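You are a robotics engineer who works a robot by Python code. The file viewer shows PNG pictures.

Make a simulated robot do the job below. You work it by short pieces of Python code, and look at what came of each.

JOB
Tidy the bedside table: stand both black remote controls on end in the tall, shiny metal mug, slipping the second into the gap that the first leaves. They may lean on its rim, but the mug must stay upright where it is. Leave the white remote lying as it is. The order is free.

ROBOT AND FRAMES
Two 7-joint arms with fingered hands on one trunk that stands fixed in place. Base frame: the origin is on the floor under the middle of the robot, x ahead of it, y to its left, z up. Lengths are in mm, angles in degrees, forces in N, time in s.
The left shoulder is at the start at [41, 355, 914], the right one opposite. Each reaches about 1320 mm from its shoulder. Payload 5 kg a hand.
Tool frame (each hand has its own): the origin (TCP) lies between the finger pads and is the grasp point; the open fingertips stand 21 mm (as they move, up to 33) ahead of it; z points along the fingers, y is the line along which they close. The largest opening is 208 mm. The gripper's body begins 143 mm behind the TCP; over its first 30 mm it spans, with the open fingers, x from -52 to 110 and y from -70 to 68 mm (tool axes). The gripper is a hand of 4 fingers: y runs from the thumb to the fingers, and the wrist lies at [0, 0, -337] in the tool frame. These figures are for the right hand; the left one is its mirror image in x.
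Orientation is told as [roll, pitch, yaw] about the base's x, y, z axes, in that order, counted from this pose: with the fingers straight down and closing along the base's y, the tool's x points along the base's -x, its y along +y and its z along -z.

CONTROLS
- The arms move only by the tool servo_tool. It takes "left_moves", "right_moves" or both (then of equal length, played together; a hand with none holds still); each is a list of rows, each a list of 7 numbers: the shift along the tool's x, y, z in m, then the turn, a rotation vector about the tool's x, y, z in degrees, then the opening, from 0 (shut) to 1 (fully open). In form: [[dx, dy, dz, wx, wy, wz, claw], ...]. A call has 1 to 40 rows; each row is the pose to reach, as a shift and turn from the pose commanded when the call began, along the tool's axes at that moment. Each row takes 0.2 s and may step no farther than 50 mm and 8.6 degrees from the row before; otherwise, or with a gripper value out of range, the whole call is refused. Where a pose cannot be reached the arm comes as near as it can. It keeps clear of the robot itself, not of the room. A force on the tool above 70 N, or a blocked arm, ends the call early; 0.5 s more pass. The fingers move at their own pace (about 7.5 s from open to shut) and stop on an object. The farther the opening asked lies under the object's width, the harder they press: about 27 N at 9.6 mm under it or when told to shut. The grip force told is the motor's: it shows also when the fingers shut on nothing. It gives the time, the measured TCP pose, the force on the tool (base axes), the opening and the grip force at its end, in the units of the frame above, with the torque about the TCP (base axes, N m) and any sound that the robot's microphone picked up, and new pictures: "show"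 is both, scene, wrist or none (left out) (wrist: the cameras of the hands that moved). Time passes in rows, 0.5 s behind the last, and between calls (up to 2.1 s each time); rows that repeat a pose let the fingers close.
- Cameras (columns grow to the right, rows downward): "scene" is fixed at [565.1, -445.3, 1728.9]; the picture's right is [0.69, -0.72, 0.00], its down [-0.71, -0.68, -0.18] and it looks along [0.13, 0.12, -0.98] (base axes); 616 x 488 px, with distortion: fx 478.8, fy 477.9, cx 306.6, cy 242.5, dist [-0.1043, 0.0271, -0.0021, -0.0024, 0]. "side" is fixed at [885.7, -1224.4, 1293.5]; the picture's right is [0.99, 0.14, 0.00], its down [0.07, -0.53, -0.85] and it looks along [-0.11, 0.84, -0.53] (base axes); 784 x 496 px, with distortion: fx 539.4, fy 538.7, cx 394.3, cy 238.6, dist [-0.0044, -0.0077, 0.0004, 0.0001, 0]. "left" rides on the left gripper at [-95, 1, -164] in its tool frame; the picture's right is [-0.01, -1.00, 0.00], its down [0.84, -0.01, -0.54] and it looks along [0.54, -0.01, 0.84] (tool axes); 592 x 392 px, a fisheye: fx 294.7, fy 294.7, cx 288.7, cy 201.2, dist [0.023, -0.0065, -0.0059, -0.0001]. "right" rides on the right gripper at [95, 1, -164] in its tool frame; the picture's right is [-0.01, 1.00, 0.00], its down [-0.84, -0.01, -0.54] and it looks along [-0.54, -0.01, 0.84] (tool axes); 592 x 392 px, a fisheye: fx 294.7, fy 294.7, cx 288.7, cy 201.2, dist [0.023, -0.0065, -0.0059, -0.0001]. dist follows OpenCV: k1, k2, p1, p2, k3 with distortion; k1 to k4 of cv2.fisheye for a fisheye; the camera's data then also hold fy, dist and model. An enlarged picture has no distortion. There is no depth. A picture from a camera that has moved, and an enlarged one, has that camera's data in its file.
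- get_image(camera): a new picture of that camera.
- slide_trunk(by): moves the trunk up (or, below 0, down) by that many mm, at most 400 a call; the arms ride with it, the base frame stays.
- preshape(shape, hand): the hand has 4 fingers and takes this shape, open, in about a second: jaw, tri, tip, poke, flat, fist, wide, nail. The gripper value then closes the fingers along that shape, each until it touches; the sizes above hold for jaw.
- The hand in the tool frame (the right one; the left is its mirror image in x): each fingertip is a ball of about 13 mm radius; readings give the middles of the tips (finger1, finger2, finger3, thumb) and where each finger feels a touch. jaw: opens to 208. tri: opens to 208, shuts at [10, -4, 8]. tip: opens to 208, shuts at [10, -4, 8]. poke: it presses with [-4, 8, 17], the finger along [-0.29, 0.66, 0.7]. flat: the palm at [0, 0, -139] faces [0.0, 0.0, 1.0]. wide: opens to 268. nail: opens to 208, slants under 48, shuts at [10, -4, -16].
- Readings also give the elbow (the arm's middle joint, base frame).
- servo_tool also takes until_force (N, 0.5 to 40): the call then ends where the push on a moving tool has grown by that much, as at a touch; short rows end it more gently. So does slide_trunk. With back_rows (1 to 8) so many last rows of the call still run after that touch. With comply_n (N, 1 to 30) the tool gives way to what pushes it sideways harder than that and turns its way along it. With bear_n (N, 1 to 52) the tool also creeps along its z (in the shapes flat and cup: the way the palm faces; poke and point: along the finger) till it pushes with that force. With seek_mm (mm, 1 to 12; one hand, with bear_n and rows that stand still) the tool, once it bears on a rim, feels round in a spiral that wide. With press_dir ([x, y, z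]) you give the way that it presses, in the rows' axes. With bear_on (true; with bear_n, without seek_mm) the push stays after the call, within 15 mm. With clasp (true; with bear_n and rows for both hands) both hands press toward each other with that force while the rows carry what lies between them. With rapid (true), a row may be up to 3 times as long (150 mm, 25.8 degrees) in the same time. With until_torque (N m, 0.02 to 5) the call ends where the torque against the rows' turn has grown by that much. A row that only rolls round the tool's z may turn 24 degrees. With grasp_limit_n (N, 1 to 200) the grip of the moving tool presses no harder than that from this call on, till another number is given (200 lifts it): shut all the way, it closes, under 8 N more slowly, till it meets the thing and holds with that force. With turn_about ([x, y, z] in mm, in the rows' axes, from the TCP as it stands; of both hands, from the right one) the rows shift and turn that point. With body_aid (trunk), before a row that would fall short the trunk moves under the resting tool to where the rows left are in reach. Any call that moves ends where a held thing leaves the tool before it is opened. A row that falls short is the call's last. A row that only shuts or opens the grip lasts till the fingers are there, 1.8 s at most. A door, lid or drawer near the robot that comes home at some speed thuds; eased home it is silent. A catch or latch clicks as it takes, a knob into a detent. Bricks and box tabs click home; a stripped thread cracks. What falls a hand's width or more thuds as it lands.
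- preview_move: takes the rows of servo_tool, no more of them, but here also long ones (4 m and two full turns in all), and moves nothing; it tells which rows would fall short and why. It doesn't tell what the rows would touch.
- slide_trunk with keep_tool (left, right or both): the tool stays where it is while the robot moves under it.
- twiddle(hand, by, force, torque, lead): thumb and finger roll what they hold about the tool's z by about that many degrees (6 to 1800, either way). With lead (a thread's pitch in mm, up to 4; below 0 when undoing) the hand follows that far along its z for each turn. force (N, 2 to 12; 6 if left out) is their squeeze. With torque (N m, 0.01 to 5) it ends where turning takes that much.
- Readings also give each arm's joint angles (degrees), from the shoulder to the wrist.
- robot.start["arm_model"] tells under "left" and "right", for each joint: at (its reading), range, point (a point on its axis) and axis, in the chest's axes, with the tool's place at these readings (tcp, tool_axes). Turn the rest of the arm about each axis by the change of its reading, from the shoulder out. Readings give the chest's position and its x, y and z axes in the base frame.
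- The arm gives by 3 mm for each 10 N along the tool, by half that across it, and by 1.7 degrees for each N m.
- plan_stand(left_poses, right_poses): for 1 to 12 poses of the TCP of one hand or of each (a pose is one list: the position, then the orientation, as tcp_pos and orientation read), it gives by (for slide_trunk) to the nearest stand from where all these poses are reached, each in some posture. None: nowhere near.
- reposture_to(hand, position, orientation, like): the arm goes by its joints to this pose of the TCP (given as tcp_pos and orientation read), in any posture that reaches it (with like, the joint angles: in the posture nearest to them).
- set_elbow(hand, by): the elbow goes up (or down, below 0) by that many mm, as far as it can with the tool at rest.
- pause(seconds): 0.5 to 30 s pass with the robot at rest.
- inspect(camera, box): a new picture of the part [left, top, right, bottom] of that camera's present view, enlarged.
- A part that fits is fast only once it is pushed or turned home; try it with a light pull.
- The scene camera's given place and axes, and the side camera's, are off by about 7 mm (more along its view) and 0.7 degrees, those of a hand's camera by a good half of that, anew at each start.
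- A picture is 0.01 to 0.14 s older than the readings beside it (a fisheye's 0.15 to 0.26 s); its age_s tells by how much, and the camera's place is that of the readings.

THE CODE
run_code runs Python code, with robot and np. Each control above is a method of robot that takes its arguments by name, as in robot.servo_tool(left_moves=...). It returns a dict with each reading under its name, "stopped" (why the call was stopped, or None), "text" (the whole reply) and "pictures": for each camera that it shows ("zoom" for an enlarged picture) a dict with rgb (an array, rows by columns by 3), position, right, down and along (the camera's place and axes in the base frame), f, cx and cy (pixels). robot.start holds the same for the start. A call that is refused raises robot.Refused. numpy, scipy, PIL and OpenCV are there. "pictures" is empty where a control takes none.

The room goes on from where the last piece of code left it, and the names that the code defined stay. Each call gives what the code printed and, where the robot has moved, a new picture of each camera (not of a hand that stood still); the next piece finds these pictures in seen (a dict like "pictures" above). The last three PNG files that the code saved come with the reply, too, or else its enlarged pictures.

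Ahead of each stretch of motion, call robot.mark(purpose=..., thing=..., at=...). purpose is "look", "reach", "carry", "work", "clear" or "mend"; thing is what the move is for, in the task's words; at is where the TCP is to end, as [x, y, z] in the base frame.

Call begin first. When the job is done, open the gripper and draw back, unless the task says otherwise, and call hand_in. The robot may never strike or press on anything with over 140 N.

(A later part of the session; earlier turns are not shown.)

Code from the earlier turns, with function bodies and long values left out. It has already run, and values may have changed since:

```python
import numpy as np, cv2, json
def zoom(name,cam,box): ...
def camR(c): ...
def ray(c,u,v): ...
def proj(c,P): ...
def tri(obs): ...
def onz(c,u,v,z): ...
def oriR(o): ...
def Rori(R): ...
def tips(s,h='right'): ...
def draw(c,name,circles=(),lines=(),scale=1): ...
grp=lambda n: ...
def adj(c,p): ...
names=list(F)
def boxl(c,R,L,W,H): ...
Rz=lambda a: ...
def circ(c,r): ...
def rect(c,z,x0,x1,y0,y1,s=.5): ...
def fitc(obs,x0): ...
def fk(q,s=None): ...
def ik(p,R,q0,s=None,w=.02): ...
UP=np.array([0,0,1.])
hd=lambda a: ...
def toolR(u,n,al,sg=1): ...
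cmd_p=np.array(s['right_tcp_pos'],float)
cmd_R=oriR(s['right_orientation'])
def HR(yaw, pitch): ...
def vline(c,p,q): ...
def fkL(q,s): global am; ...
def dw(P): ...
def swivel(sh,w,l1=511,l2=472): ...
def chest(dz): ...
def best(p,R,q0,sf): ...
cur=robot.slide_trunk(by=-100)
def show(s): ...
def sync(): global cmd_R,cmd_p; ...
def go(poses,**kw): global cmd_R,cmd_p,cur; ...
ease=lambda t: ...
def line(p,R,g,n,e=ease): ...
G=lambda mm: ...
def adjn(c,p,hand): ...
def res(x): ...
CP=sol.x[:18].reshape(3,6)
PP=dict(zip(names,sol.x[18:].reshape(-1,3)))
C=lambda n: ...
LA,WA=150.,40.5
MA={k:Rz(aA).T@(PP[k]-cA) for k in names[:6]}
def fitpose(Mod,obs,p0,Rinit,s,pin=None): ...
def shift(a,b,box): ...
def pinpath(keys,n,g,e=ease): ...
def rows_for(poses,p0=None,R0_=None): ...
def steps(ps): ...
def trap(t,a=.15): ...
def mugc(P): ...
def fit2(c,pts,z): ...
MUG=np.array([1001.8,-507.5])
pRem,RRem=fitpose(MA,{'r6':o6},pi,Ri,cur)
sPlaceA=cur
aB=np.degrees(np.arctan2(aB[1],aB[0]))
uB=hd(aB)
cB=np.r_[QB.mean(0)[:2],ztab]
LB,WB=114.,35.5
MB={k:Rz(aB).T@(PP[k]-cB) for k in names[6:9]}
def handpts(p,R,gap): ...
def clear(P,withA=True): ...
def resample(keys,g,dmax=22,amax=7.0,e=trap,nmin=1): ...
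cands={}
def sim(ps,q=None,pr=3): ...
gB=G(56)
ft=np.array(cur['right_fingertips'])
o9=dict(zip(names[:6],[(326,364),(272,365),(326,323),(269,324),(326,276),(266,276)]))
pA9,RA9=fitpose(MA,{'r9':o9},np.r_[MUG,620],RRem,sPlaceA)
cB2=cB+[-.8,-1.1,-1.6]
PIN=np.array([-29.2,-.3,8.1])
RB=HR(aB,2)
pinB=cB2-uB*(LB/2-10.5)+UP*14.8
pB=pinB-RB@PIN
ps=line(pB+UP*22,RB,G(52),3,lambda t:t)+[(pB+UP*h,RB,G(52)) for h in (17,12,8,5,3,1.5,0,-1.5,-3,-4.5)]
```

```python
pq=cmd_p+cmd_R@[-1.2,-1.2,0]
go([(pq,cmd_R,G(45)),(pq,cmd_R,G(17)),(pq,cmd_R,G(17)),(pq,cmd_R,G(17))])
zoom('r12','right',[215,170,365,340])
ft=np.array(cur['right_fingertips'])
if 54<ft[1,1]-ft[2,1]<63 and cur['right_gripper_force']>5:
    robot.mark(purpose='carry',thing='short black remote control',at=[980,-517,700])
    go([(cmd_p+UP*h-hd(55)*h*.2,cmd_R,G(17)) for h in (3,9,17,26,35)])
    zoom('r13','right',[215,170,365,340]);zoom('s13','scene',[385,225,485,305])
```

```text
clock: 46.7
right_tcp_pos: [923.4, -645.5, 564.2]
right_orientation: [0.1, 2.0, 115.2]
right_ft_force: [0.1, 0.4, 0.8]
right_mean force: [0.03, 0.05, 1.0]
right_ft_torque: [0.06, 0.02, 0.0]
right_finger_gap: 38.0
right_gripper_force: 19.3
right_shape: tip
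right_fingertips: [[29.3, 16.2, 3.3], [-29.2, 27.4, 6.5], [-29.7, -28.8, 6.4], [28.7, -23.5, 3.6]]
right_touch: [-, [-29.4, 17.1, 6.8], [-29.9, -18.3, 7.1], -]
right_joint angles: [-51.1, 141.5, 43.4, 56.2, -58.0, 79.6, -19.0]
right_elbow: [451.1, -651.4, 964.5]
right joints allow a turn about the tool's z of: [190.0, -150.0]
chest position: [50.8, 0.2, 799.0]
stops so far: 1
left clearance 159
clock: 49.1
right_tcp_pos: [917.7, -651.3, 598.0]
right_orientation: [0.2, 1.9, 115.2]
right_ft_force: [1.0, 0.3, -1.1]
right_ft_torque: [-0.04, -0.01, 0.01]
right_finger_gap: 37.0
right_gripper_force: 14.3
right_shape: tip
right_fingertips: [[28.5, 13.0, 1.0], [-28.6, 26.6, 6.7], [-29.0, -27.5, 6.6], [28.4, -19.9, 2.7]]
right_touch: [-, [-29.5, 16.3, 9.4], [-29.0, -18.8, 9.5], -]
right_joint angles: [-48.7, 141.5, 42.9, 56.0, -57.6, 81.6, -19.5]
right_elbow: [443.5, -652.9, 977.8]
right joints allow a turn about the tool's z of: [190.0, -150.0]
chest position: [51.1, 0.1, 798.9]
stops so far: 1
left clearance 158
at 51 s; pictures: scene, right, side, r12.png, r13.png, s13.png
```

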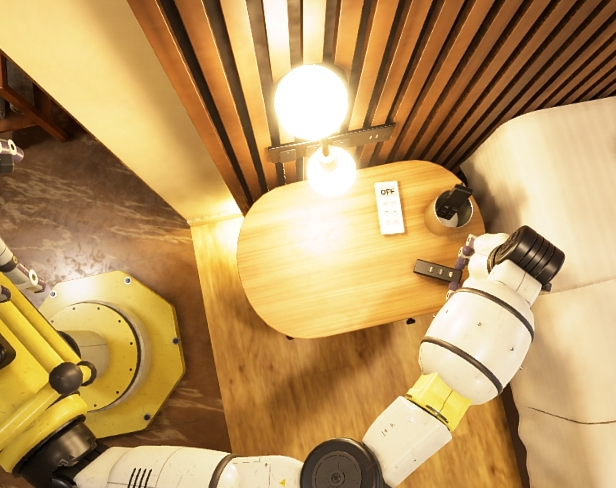

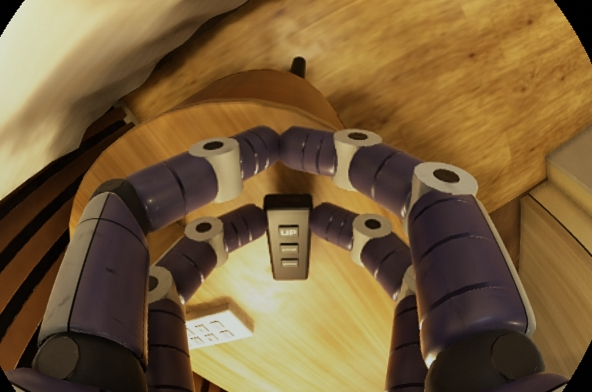

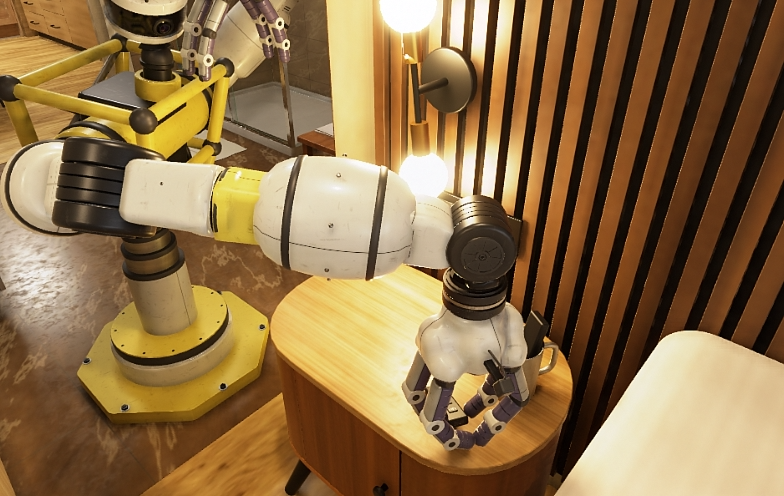

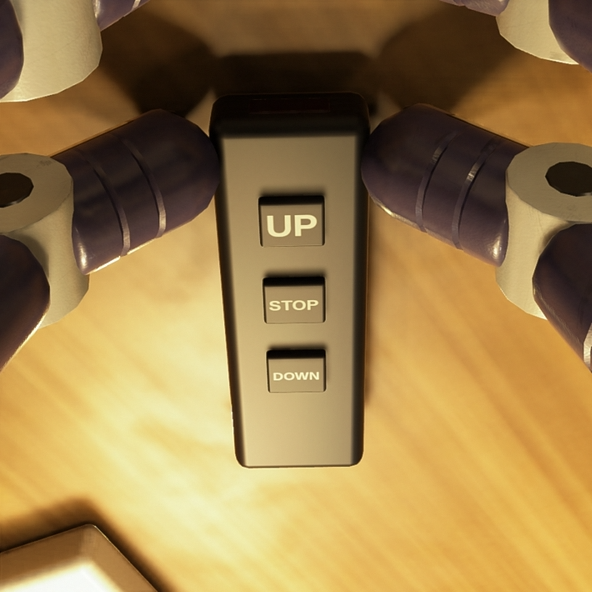

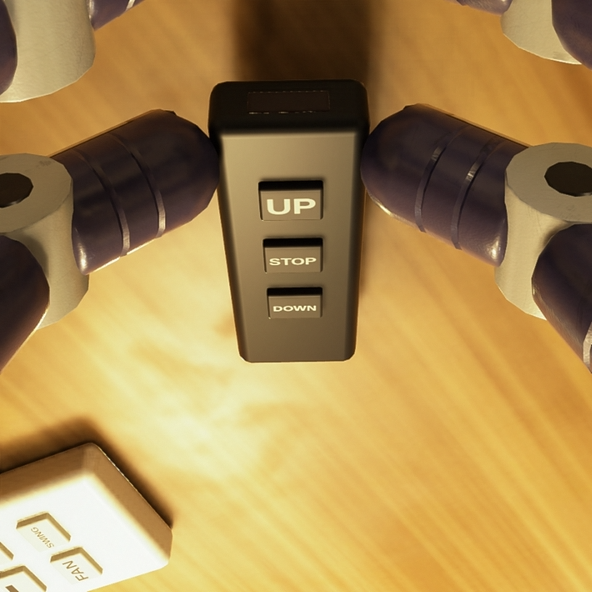

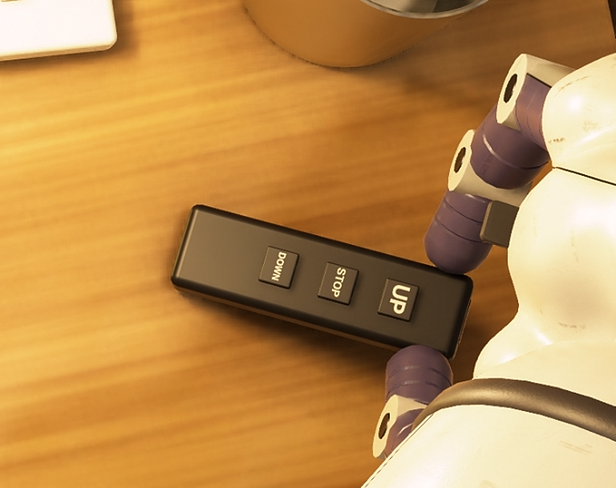

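```python
s13=cur
MB.update({'c1':np.array([54,14.5,15.]),'c2':np.array([54,-14.5,15.])})
ob={'DOWN':(294,308),'STOP':(292,261),'UP':(290,206)};os_={'DOWN':(281,266),'STOP':(339,283),'UP':(399,300)}
Rt=oriR(cur['right_orientation']);pt=np.array(cur['right_tcp_pos']);ft=np.array(cur['right_fingertips']);pw=pt+Rt@(ft[1]+ft[2])/2
Pb={k:tri([(C('r13'),ob[k]),(C('s13'),os_[k])]) for k in ob};print(Pb,pw)
d=Pb['DOWN'][0]-Pb['UP'][0];print(np.linalg.norm(d),np.degrees(np.arcsin(d[2]/np.linalg.norm(d))))
E=np.array([onz(C('sB'),*p,542.5) for p in [(612,235),(598,280),(548,360),(495,415),(420,460),(345,487)]])+[-.8,-1.1,-1.7];print(E)
W=adjn(seen['right'],CP[2],True);print(np.array([onz(W,*p,540.7) for p in [(130,135),(180,108),(235,99),(290,103),(335,118)]]))
zoom('r14','right',[215,170,365,340]);print(shift('r13','r14',(235,170,345,360)),shift('r13','r14',(215,75,365,130)))
zoom('r15','right',[120,60,440,300]);
```

```text
{'DOWN': (array([ 881.04, -569.46,  574.86]), [0.6, 0.6]), 'STOP': (array([ 890.44, -589.85,  581.85]), [0.3, 0.3]), 'UP': (array([ 900.03, -610.54,  589.16]), [0.2, 0.2])} [ 905.92 -625.27  590.4 ]
47.4568321566963 -17.53587222343751
[[ 986.14 -672.71  540.8 ]
 [ 967.71 -680.72  540.8 ]
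 [ 927.96 -687.41  540.8 ]
 [ 895.5  -686.46  540.8 ]
 [ 860.05 -676.36  540.8 ]
 [ 830.29 -661.49  540.8 ]]
[[1051.9  -614.97  540.7 ]
 [1013.48 -653.64  540.7 ]
 [ 973.85 -676.37  540.7 ]
 [ 933.8  -689.82  540.7 ]
 [ 897.04 -693.6   540.7 ]]
(-100, -147, 0.3367507755756378) (-94, 63, 0.7661764621734619)
at 52 s; pictures: r14.png, r15.png
```

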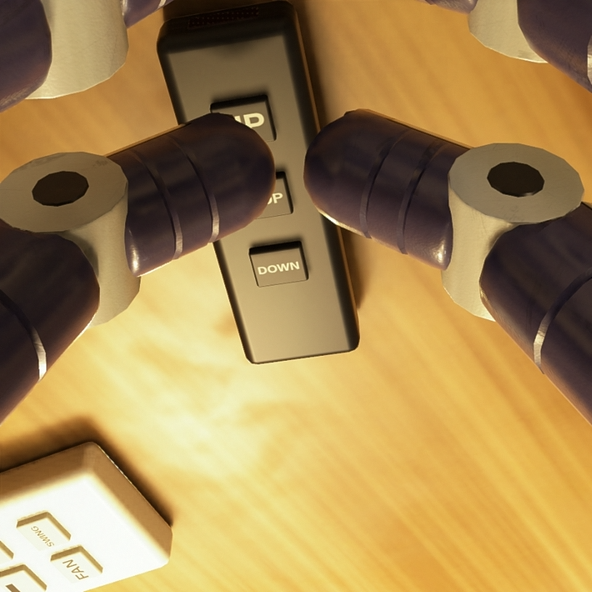

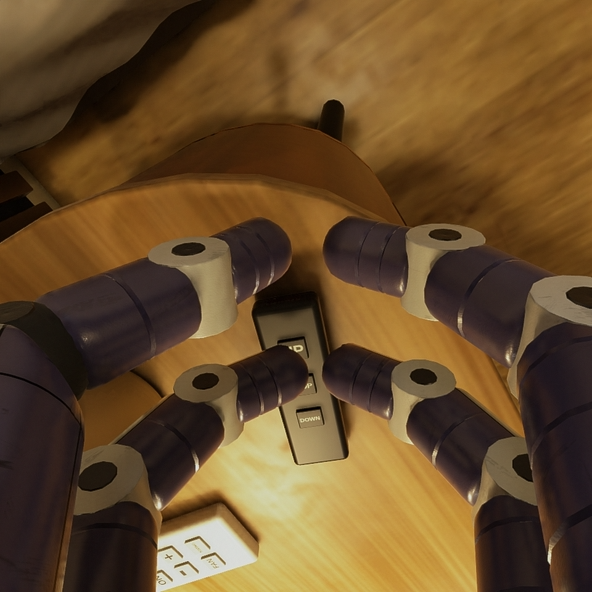

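```python
cur=robot.pause(seconds=.5);show(cur)
zoom('s16','scene',[385,225,495,315]);zoom('r16','right',[215,150,355,310]);zoom('d16','side',[380,370,570,490])
zb=558.5
Pd=onz(C('r14'),279,268,zb);Pu=onz(C('r14'),243,124,zb);print(Pd,Pu,np.linalg.norm(Pd-Pu))
Q=np.array([onz(C('r14'),*p,553) for p in [(247,365),(361,350),(301,18),(155,38)]]);print(Q,Q.mean(0),[np.linalg.norm(Q[i]-Q[i-1]) for i in range(4)])
d=Q[0]+Q[1]-Q[2]-Q[3];aB2=np.degrees(np.arctan2(d[1],d[0]));print(aB2,np.degrees(np.arctan2(*(Pd-Pu)[[1,0]])))
cB3=Pd-Rz(aB2)@MB['DOWN'];cB3[2]=540.7;print(cB3)
draw(C('r16'),'r16',lines=boxl(cB3+UP*7.5,Rz(aB2),LB,WB,15),scale=1.5)
```

```text
clock: 52.4
right_tcp_pos: [918.0, -650.4, 598.8]
right_orientation: [0.2, 1.9, 115.1]
right_ft_force: [0.0, -0.2, -0.7]
right_mean force: [0.3, -0.01, 0.07]
right_ft_torque: [0.0, -0.02, -0.04]
right_finger_gap: 14.0
right_gripper_force: 0.0
right_shape: tip
right_fingertips: [[28.3, 13.0, 6.5], [-29.0, 12.6, 6.4], [-28.1, -13.9, 6.5], [29.0, -17.0, 7.0]]
right_joint angles: [-48.8, 141.5, 43.0, 55.7, -57.5, 81.8, -19.6]
right_elbow: [442.7, -651.4, 979.0]
chest position: [50.9, 0.2, 799.0]
stops so far: 1
left clearance 159
[ 884.35 -567.73  558.5 ] [ 912.25 -608.4   558.5 ] 49.3221061095237
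[[ 875.82 -522.85  553.  ]
 [ 845.99 -543.28  553.  ]
 [ 909.88 -639.74  553.  ]
 [ 941.14 -619.74  553.  ]] [ 893.21 -581.4   553.  ] [np.float64(116.85029241359395), np.float64(36.15919408974353), np.float64(115.69306569351255), np.float64(37.11291216072923)]
123.75380582643321 124.4419033567924
[ 893.46 -581.76  540.7 ]
at 52 s; pictures: scene, right, side, s16.png, d16.png, r16.png
```

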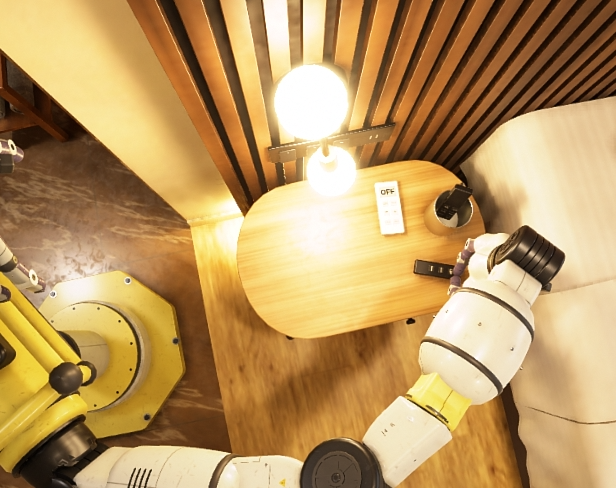

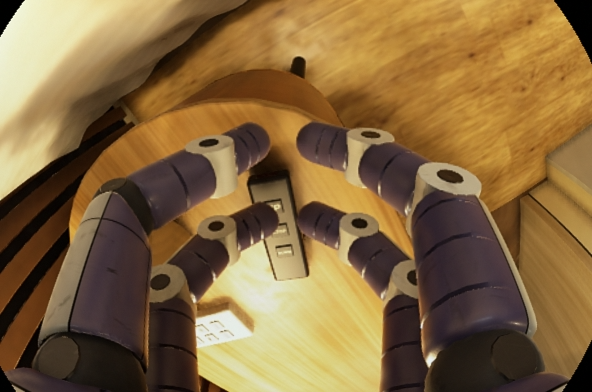

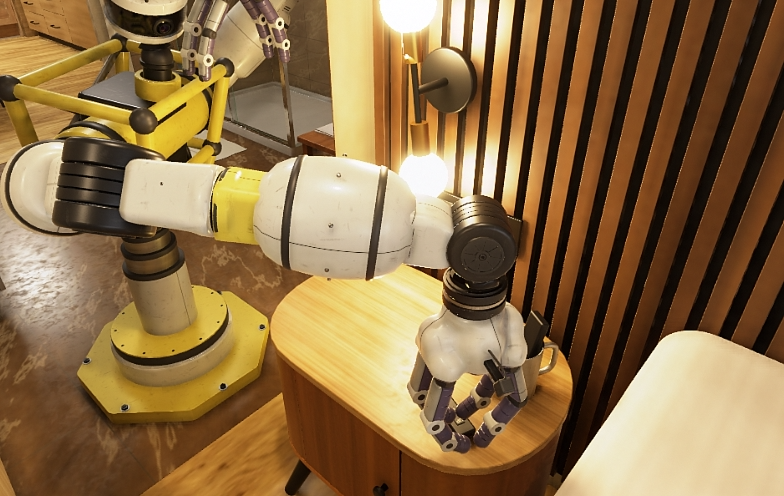

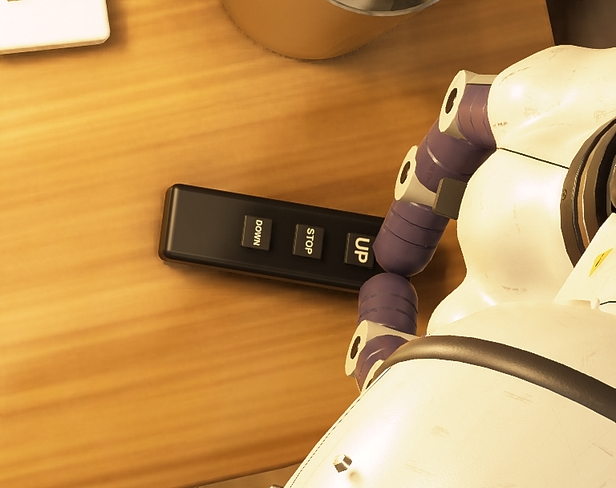

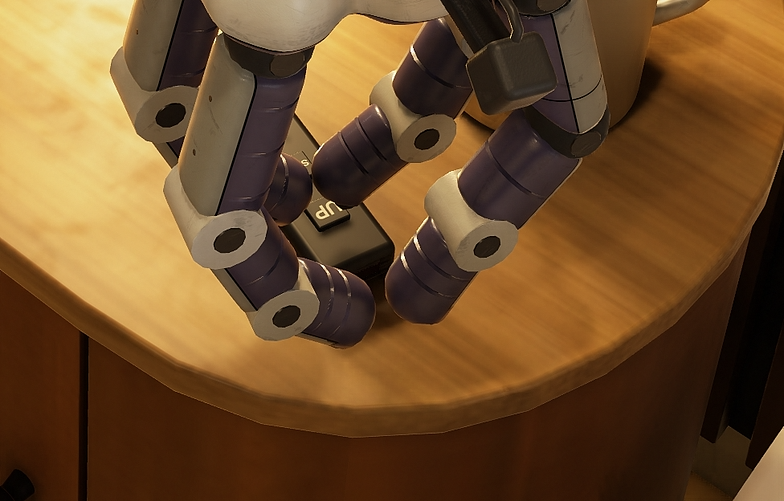

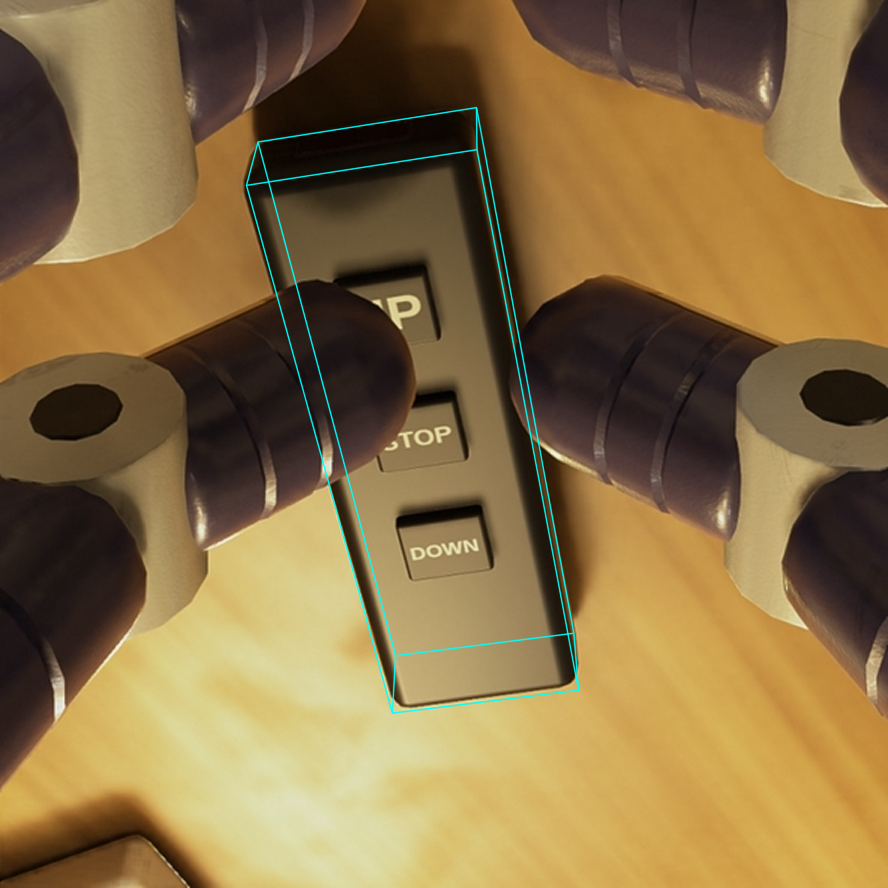

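```python
sync();aB2=124.;uB2=hd(aB2)
RB=HR(111,2);pinB=cB3-uB2*(LB/2-17)+UP*14.8;pB=pinB-RB@PIN;print(pinB,pB,clear(handpts(pB,RB,54)))
pinE=np.array([914,-700,pinB[2]]);RE=HR(88,2)
chk=[(pB,RB,G(54))]+[((pinB+(pinE-pinB)*t)-HR(111-23*t,2)@PIN,HR(111-23*t,2),G(54)) for t in np.linspace(.1,1,10)]+[(pinE-RE@PIN+[0,-10,-8],HR(95,2),G(54))]
pv=robot.preview_move(right_moves=rows_for(chk));print(pv['text'])
if 'every row is in reach' in pv['text']:
    robot.mark(purpose='mend',thing='short black remote control',at=pB.tolist())
    ps=line(pB+UP*26,RB,G(54),7,lambda t:t)+[(pB+UP*h,RB,G(54)) for h in (22,17,12,8,5,3,1.5,0,-1.5,-3,-4.5)]
    go(ps,until_force=2.5)
    zoom('r17','right',[215,170,365,340])
```

```text
[ 915.83 -614.92  555.5 ] [ 925.91 -642.01  564.61] (np.float64(17.7), np.float64(66.0))
every row is in reach
right fingertips at the last pose, as now bent (base frame): [[903.0, -769.0, 551.0], [898.0, -712.0, 549.0], [924.0, -709.0, 549.0], [933.0, -767.0, 550.0]]
clock: 56.2
right_tcp_pos: [927.1, -642.0, 564.4]
right_orientation: [-0.3, 2.1, 111.2]
right_ft_force: [0.6, -0.6, 1.1]
right_ft_torque: [0.0, 0.01, 0.0]
right_finger_gap: 53.0
right_gripper_force: 0.1
right_shape: tip
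right_fingertips: [[29.1, 39.8, 9.1], [-29.3, 40.0, 7.8], [-28.4, -39.2, 8.8], [28.4, -39.7, 9.3]]
right_touch: [-, [-36.9, 38.4, 23.1], -, -]
right_joint angles: [-50.6, 142.3, 41.9, 56.1, -56.8, 78.8, -15.1]
right_elbow: [452.3, -648.9, 969.0]
right joints allow a turn about the tool's z of: [190.0, -160.0]
chest position: [50.9, 0.2, 799.0]
stops so far: 1
stopped in row 17 (right hand): the force on the tool changed by as much as was asked; the commanded pose now lies on the row's line, as far along as the tool got
left clearance 159
at 56 s; pictures: scene, right, side, r17.png
```

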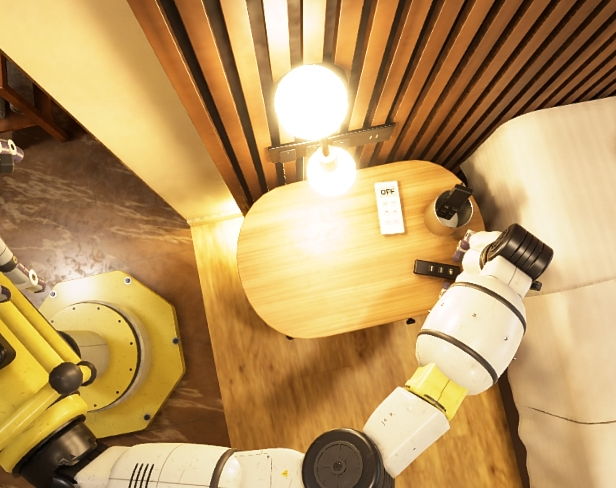

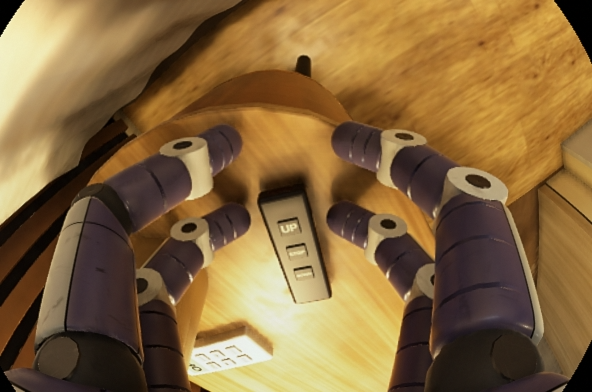

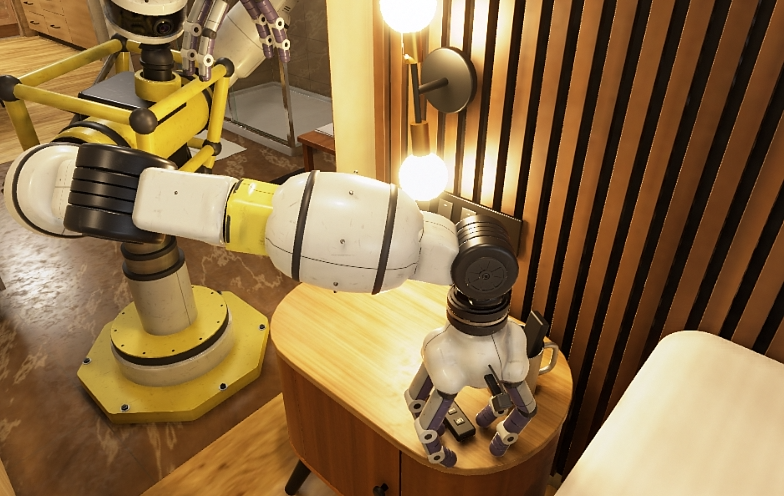

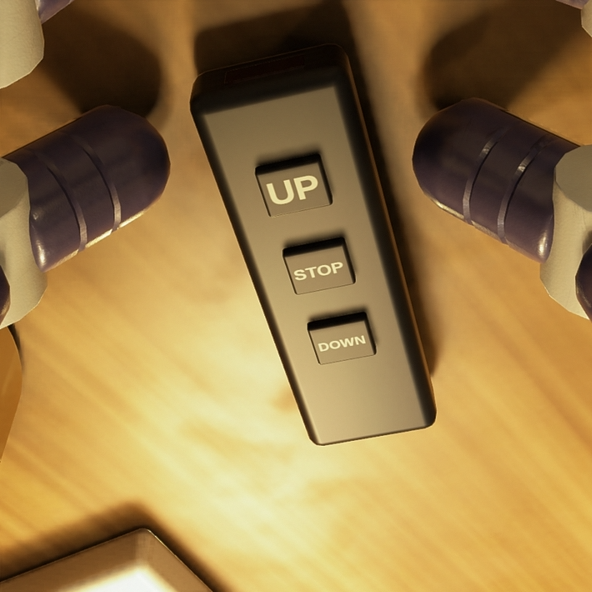

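```python
robot.mark(purpose='mend',thing='short black remote control',at=(pinE-RE@PIN).tolist())
go([(cmd_p,cmd_R,G(28))],grasp_limit_n=8)
zoom('r18','right',[215,170,365,340])
ft=np.array(cur['right_fingertips'])
if 55.5<ft[1,1]-ft[2,1]<64:
    pin0=cmd_p+cmd_R@PIN;pinE[2]=pin0[2]+.3
    go(pinpath([(0,*pin0,111.2,2.1),(1,*pinE,86,2)],14,G(28)))
    zoom('r19','right',[190,140,390,340]);zoom('d19','side',[390,385,540,490]);zoom('s19','scene',[405,255,505,335])
```

```text
clock: 57.5
right_tcp_pos: [925.9, -642.7, 566.4]
right_orientation: [-0.4, 2.1, 111.2]
right_ft_force: [-0.3, -0.9, 3.5]
right_mean force: [0.09, -0.1, 0.9]
right_ft_torque: [0.11, 0.05, 0.01]
right_finger_gap: 28.0
right_gripper_force: 0.1
right_shape: tip
right_fingertips: [[29.0, 26.5, 7.4], [-29.1, 30.1, 8.5], [-28.8, -29.9, 8.9], [29.0, -25.9, 8.2]]
right_touch: [-, [-31.9, 18.8, 8.7], [-26.8, -19.2, 9.7], -]
right_joint angles: [-50.6, 142.3, 41.9, 56.1, -56.8, 78.8, -15.2]
right_elbow: [452.3, -648.9, 969.0]
right joints allow a turn about the tool's z of: [190.0, -160.0]
chest position: [50.8, 0.3, 799.1]
stops so far: 1
left clearance 159
clock: 60.8
right_tcp_pos: [911.6, -730.0, 565.4]
right_orientation: [0.1, 1.6, 85.8]
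right_ft_force: [0.9, -0.2, 1.7]
right_ft_torque: [0.05, -0.03, 0.02]
right_finger_gap: 28.3
right_gripper_force: 0.1
right_shape: tip
right_fingertips: [[29.0, 26.5, 7.4], [-29.2, 28.9, 9.4], [-28.6, -28.4, 8.9], [29.0, -25.9, 8.2]]
right_touch: [-, [-31.2, 18.4, 8.5], [-27.6, -19.4, 8.6], -]
right_joint angles: [-51.1, 140.6, 37.5, 48.9, -53.1, 80.5, 0.8]
right_elbow: [446.2, -660.9, 956.8]
right joints allow a turn about the tool's z of: [170.0, -170.0]
chest position: [50.8, 0.3, 799.0]
stops so far: 1
left clearance 159
at 61 s; pictures: scene, right, side, r19.png, d19.png, s19.png
```

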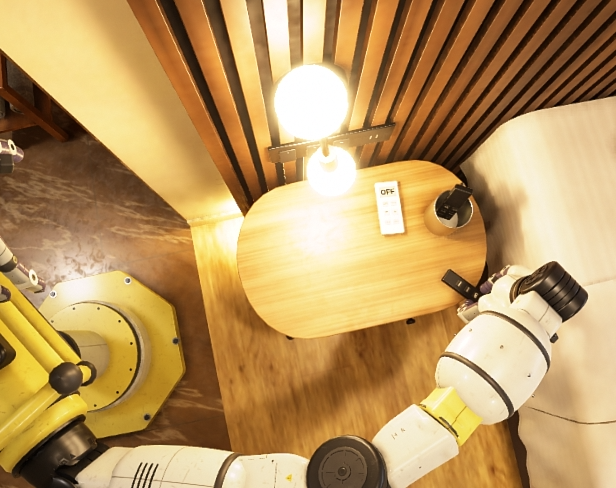

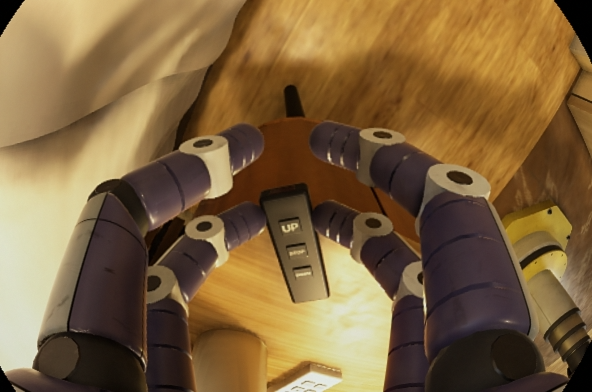

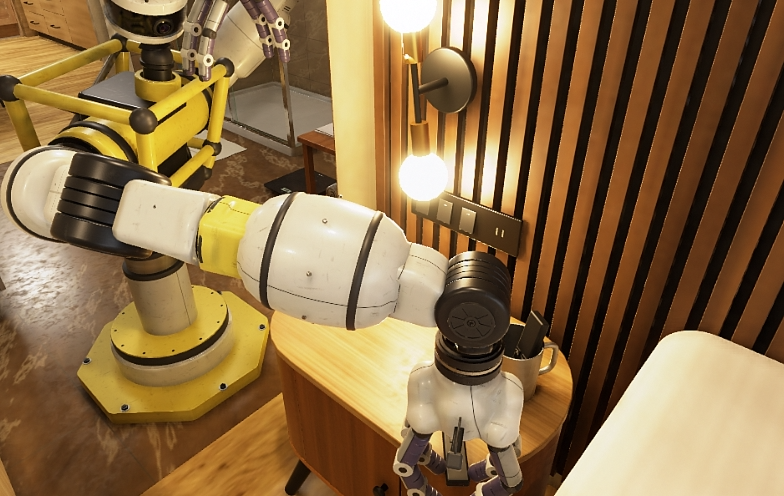

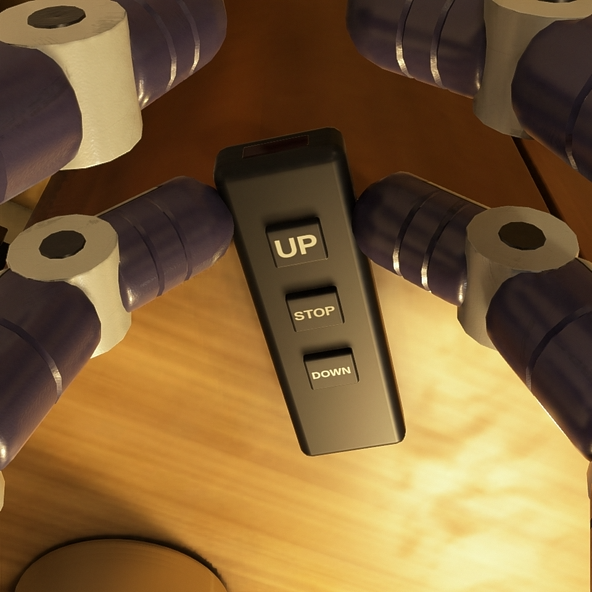

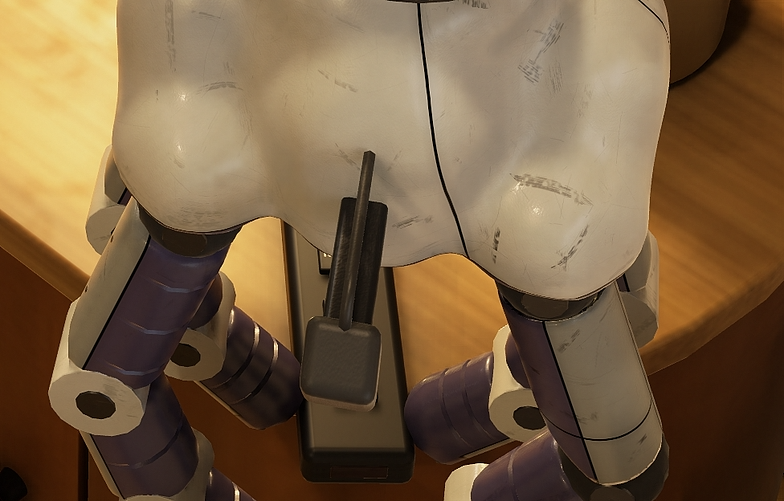

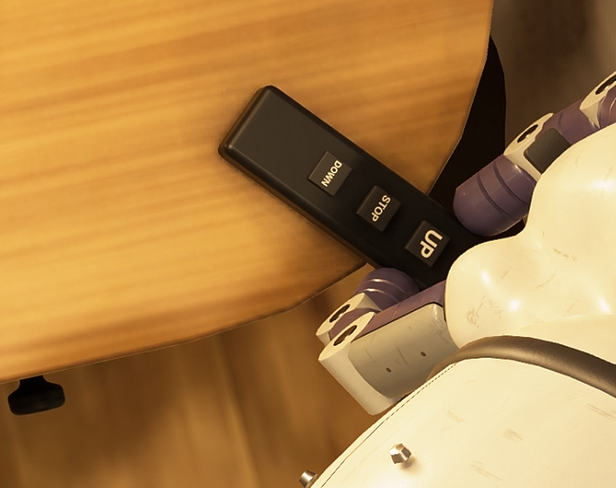

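```python
ob={'DOWN':(331,372),'STOP':(315,313),'UP':(296,246)};os_={'DOWN':(331,174),'STOP':(381,209),'UP':(430,244)}
Pb={k:tri([(C('r19'),ob[k]),(C('s19'),os_[k])]) for k in ob};print(Pb)
Pw={k:onz(C('r19'),*ob[k],559) for k in ob};print(Pw)
d=Pw['DOWN']-Pw['UP'];aB4=np.degrees(np.arctan2(d[1],d[0]));print(np.linalg.norm(d),aB4)
cB4=Pw['STOP']-Rz(aB4)@MB['STOP'];cB4[2]=540.7;print(cB4)
Rt=oriR(cur['right_orientation']);pt=np.array(cur['right_tcp_pos']);ft=np.array(cur['right_fingertips']);pw=pt+Rt@(ft[1]+ft[2])/2
print('pinch in remote',Rz(aB4).T@(pw-cB4))
Es=np.array([onz(C('s19'),*p,542.5) for p in [(428,195),(367,265)]])-onz(C('s19'),381,209,560.5);print('edge in remote',Es@Rz(aB4)+MB['STOP'])
PIN=np.array([-29.2,-.3,8.])
pinG=cB4-hd(aB4)*(LB/2-10.5)+UP*7.3;RG=HR(aB4,-6);print(pinG,cmd_p-pt)
print(robot.preview_move(right_moves=rows_for([(pinG-RG@PIN,RG,.2),(pinG-RG@PIN+[0,10,30],RG,.2)]))['text'])
print(ik(pinG-RG@PIN,RG,np.array(cur['right_joint angles']),cur))
```

```text
{'DOWN': (array([ 906.59, -646.48,  562.53]), [0.4, 0.4]), 'STOP': (array([ 909.68, -670.59,  563.21]), [0.6, 0.6]), 'UP': (array([ 912.91, -694.42,  563.05]), [0.5, 0.5])}
{'DOWN': array([ 906.32, -643.08,  559.  ]), 'STOP': array([ 909.34, -667.15,  559.  ]), 'UP': array([ 912.65, -691.67,  559.  ])}
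49.00295235431507 97.42884956395947
[ 907.99 -659.9   540.7 ]
pinch in remote [-41.88  -0.02  14.75]
edge in remote [[-24.12 -21.98   0.14]
 [-19.66  17.75   0.14]]
[ 914.01 -706.    548.  ] [ 0.08  1.19 -0.75]
every row is in reach
right fingertips at the last pose, as now bent (base frame): [[895.0, -757.0, 572.0], [884.0, -700.0, 577.0], [942.0, -693.0, 577.0], [946.0, -751.0, 572.0]]
(array([-57.71, 140.93,  43.02,  37.37, -47.93,  85.88, -18.32]), np.float64(0.007820345705048729))
at 61 s; pictures: scene, side
```

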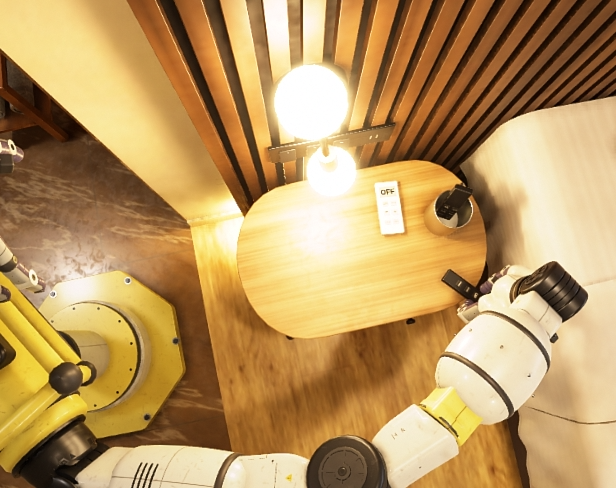

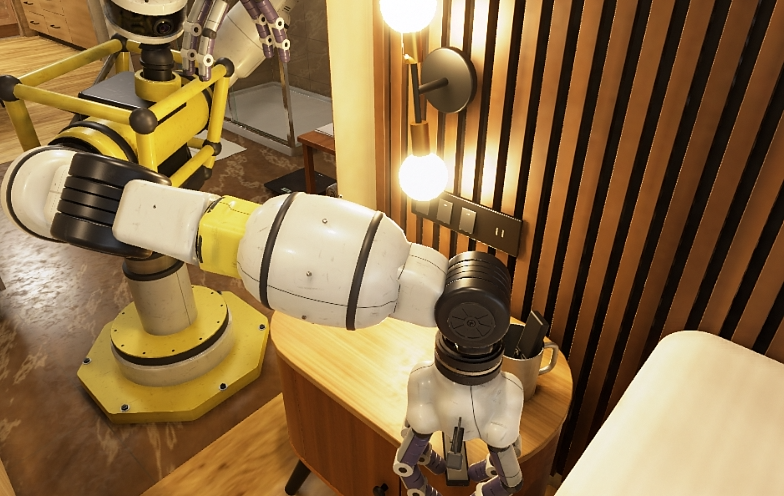

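```python
pinG=cB4-hd(aB4)*(LB/2-10)+UP*7.5;pG=pinG-RG@PIN
robot.mark(purpose='mend',thing='short black remote control',at=pG.tolist())
pin0=cmd_p+cmd_R@PIN
ps=[(cmd_p,cmd_R,G(47))]+pinpath([(0,*pin0,86,2),(1,*pinG,aB4,-6)],6,G(47))
go(ps)
zoom('r20','right',[215,170,365,340]);zoom('d20','side',[390,400,540,496]);zoom('s20','scene',[405,255,505,335])
Rt=oriR(cur['right_orientation']);pt=np.array(cur['right_tcp_pos']);ft=np.array(cur['right_fingertips']);pw=pt+Rt@(ft[1]+ft[2])/2
print('pinch in remote',Rz(aB4).T@(pw-cB4))
```

```text
clock: 63.0
right_tcp_pos: [916.3, -737.8, 553.3]
right_orientation: [0.0, -6.3, 97.1]
right_ft_force: [-1.3, 0.5, -1.2]
right_ft_torque: [0.01, 0.02, -0.01]
right_finger_gap: 47.4
right_gripper_force: 0.1
right_shape: tip
right_fingertips: [[29.8, 35.8, 7.6], [-29.4, 35.3, 7.9], [-29.2, -36.2, 7.9], [29.3, -36.3, 8.1]]
right_joint angles: [-57.6, 140.8, 42.7, 37.4, -47.4, 85.8, -18.2]
right_elbow: [461.0, -657.8, 914.8]
right joints allow a turn about the tool's z of: [190.0, -150.0]
chest position: [50.9, 0.2, 798.9]
stops so far: 1
left clearance 159
pinch in remote [-48.34   1.21   7.96]
at 63 s; pictures: scene, right, side, r20.png, d20.png, s20.png
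```

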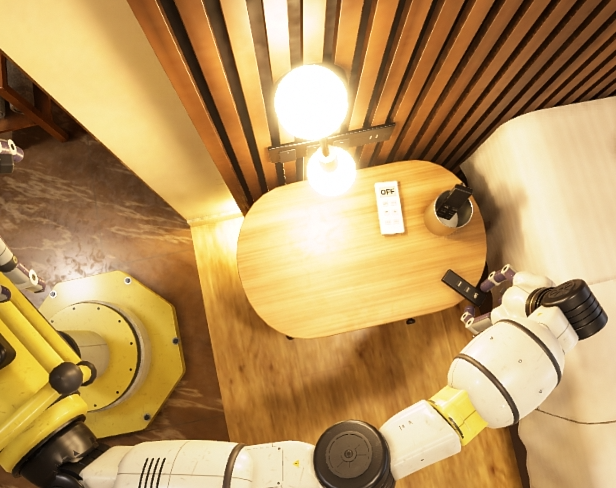

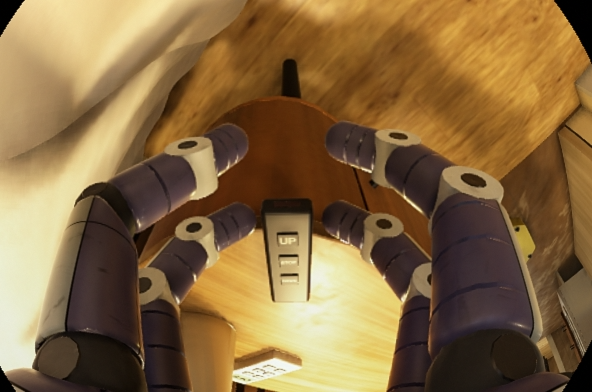

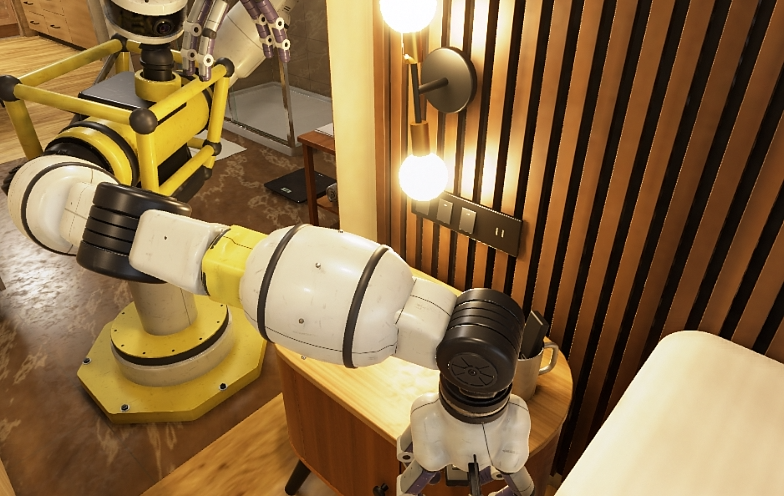

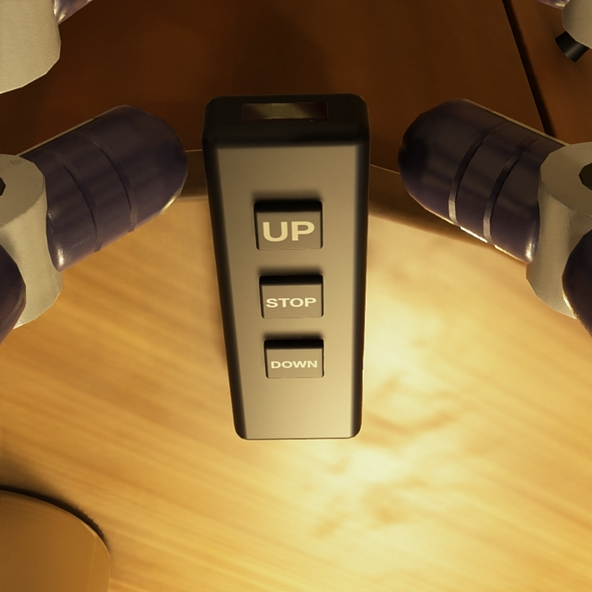

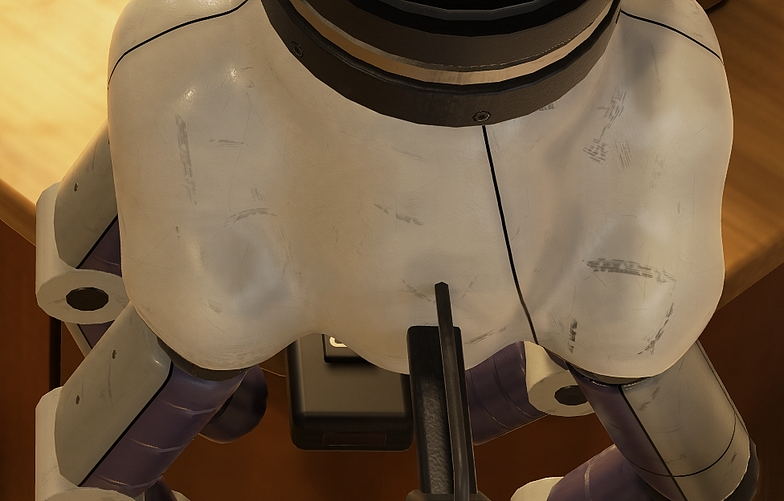

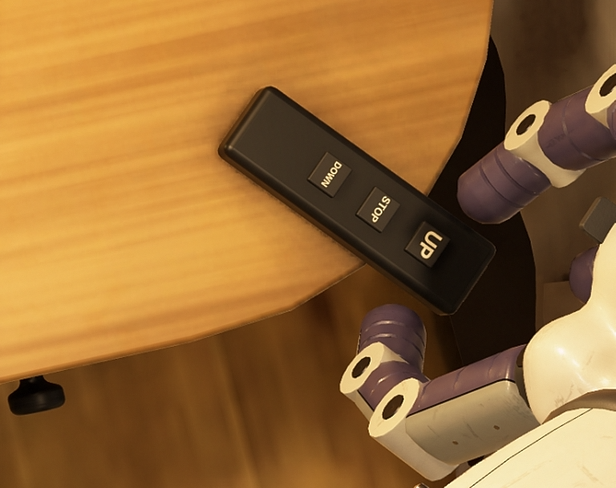

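```python
pq=cmd_p+cmd_R@[-1.2,-1.2,1.2]
robot.mark(purpose='reach',thing='short black remote control',at=pq.tolist())
go([(pq,cmd_R,G(42)),(pq,cmd_R,G(19)),(pq,cmd_R,G(19))],grasp_limit_n=18)
zoom('r21','right',[215,170,365,340])
ft=np.array(cur['right_fingertips'])
if 54.5<ft[1,1]-ft[2,1]<63 and cur['right_gripper_force']>5:
    robot.mark(purpose='carry',thing='short black remote control',at=[980,-517,700])
    go([(cmd_p+UP*h+hd(aB4+10)*d,cmd_R,G(19)) for h,d in ((3,0),(9,1),(16,5),(22,14),(27,26),(31,38))])
    zoom('r22','right',[215,170,365,340]);zoom('s22','scene',[395,235,495,315])
```

```text
clock: 68.5
right_tcp_pos: [917.3, -734.9, 552.9]
right_orientation: [0.1, -6.1, 97.1]
right_ft_force: [-0.1, -1.0, -1.1]
right_mean force: [0.3, 0.26, -0.65]
right_ft_torque: [0.0, 0.01, 0.01]
right_finger_gap: 28.4
right_gripper_force: 17.7
right_shape: tip
right_fingertips: [[29.0, 9.6, 1.2], [-28.7, 27.6, 5.8], [-28.5, -28.2, 7.1], [28.5, -15.2, 3.6]]
right_touch: [-, [-30.1, 17.8, 7.2], [-28.5, -18.1, 6.7], -]
right_joint angles: [-57.7, 141.0, 42.5, 37.5, -47.5, 85.6, -17.9]
right_elbow: [464.5, -655.3, 914.0]
right joints allow a turn about the tool's z of: [190.0, -150.0]
chest position: [50.9, 0.2, 799.0]
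stops so far: 1
left clearance 159
clock: 71.1
right_tcp_pos: [906.6, -698.6, 584.9]
right_orientation: [0.1, -5.6, 97.0]
right_ft_force: [-0.3, 0.1, -0.9]
right_ft_torque: [-0.05, 0.01, 0.03]
right_finger_gap: 28.4
right_gripper_force: 18.5
right_shape: tip
right_fingertips: [[29.0, 9.6, 1.2], [-28.7, 27.6, 5.8], [-28.5, -28.2, 7.1], [28.5, -15.2, 3.6]]
right_touch: [-, [-30.6, 18.5, 7.5], [-29.4, -18.0, 8.3], -]
right_joint angles: [-52.1, 139.2, 42.6, 47.1, -50.0, 84.7, -11.5]
right_elbow: [444.8, -668.9, 952.8]
right joints allow a turn about the tool's z of: [190.0, -160.0]
chest position: [50.8, 0.2, 799.3]
stops so far: 1
left clearance 159
at 73 s; pictures: scene, right, side, r21.png, r22.png, s22.png
```

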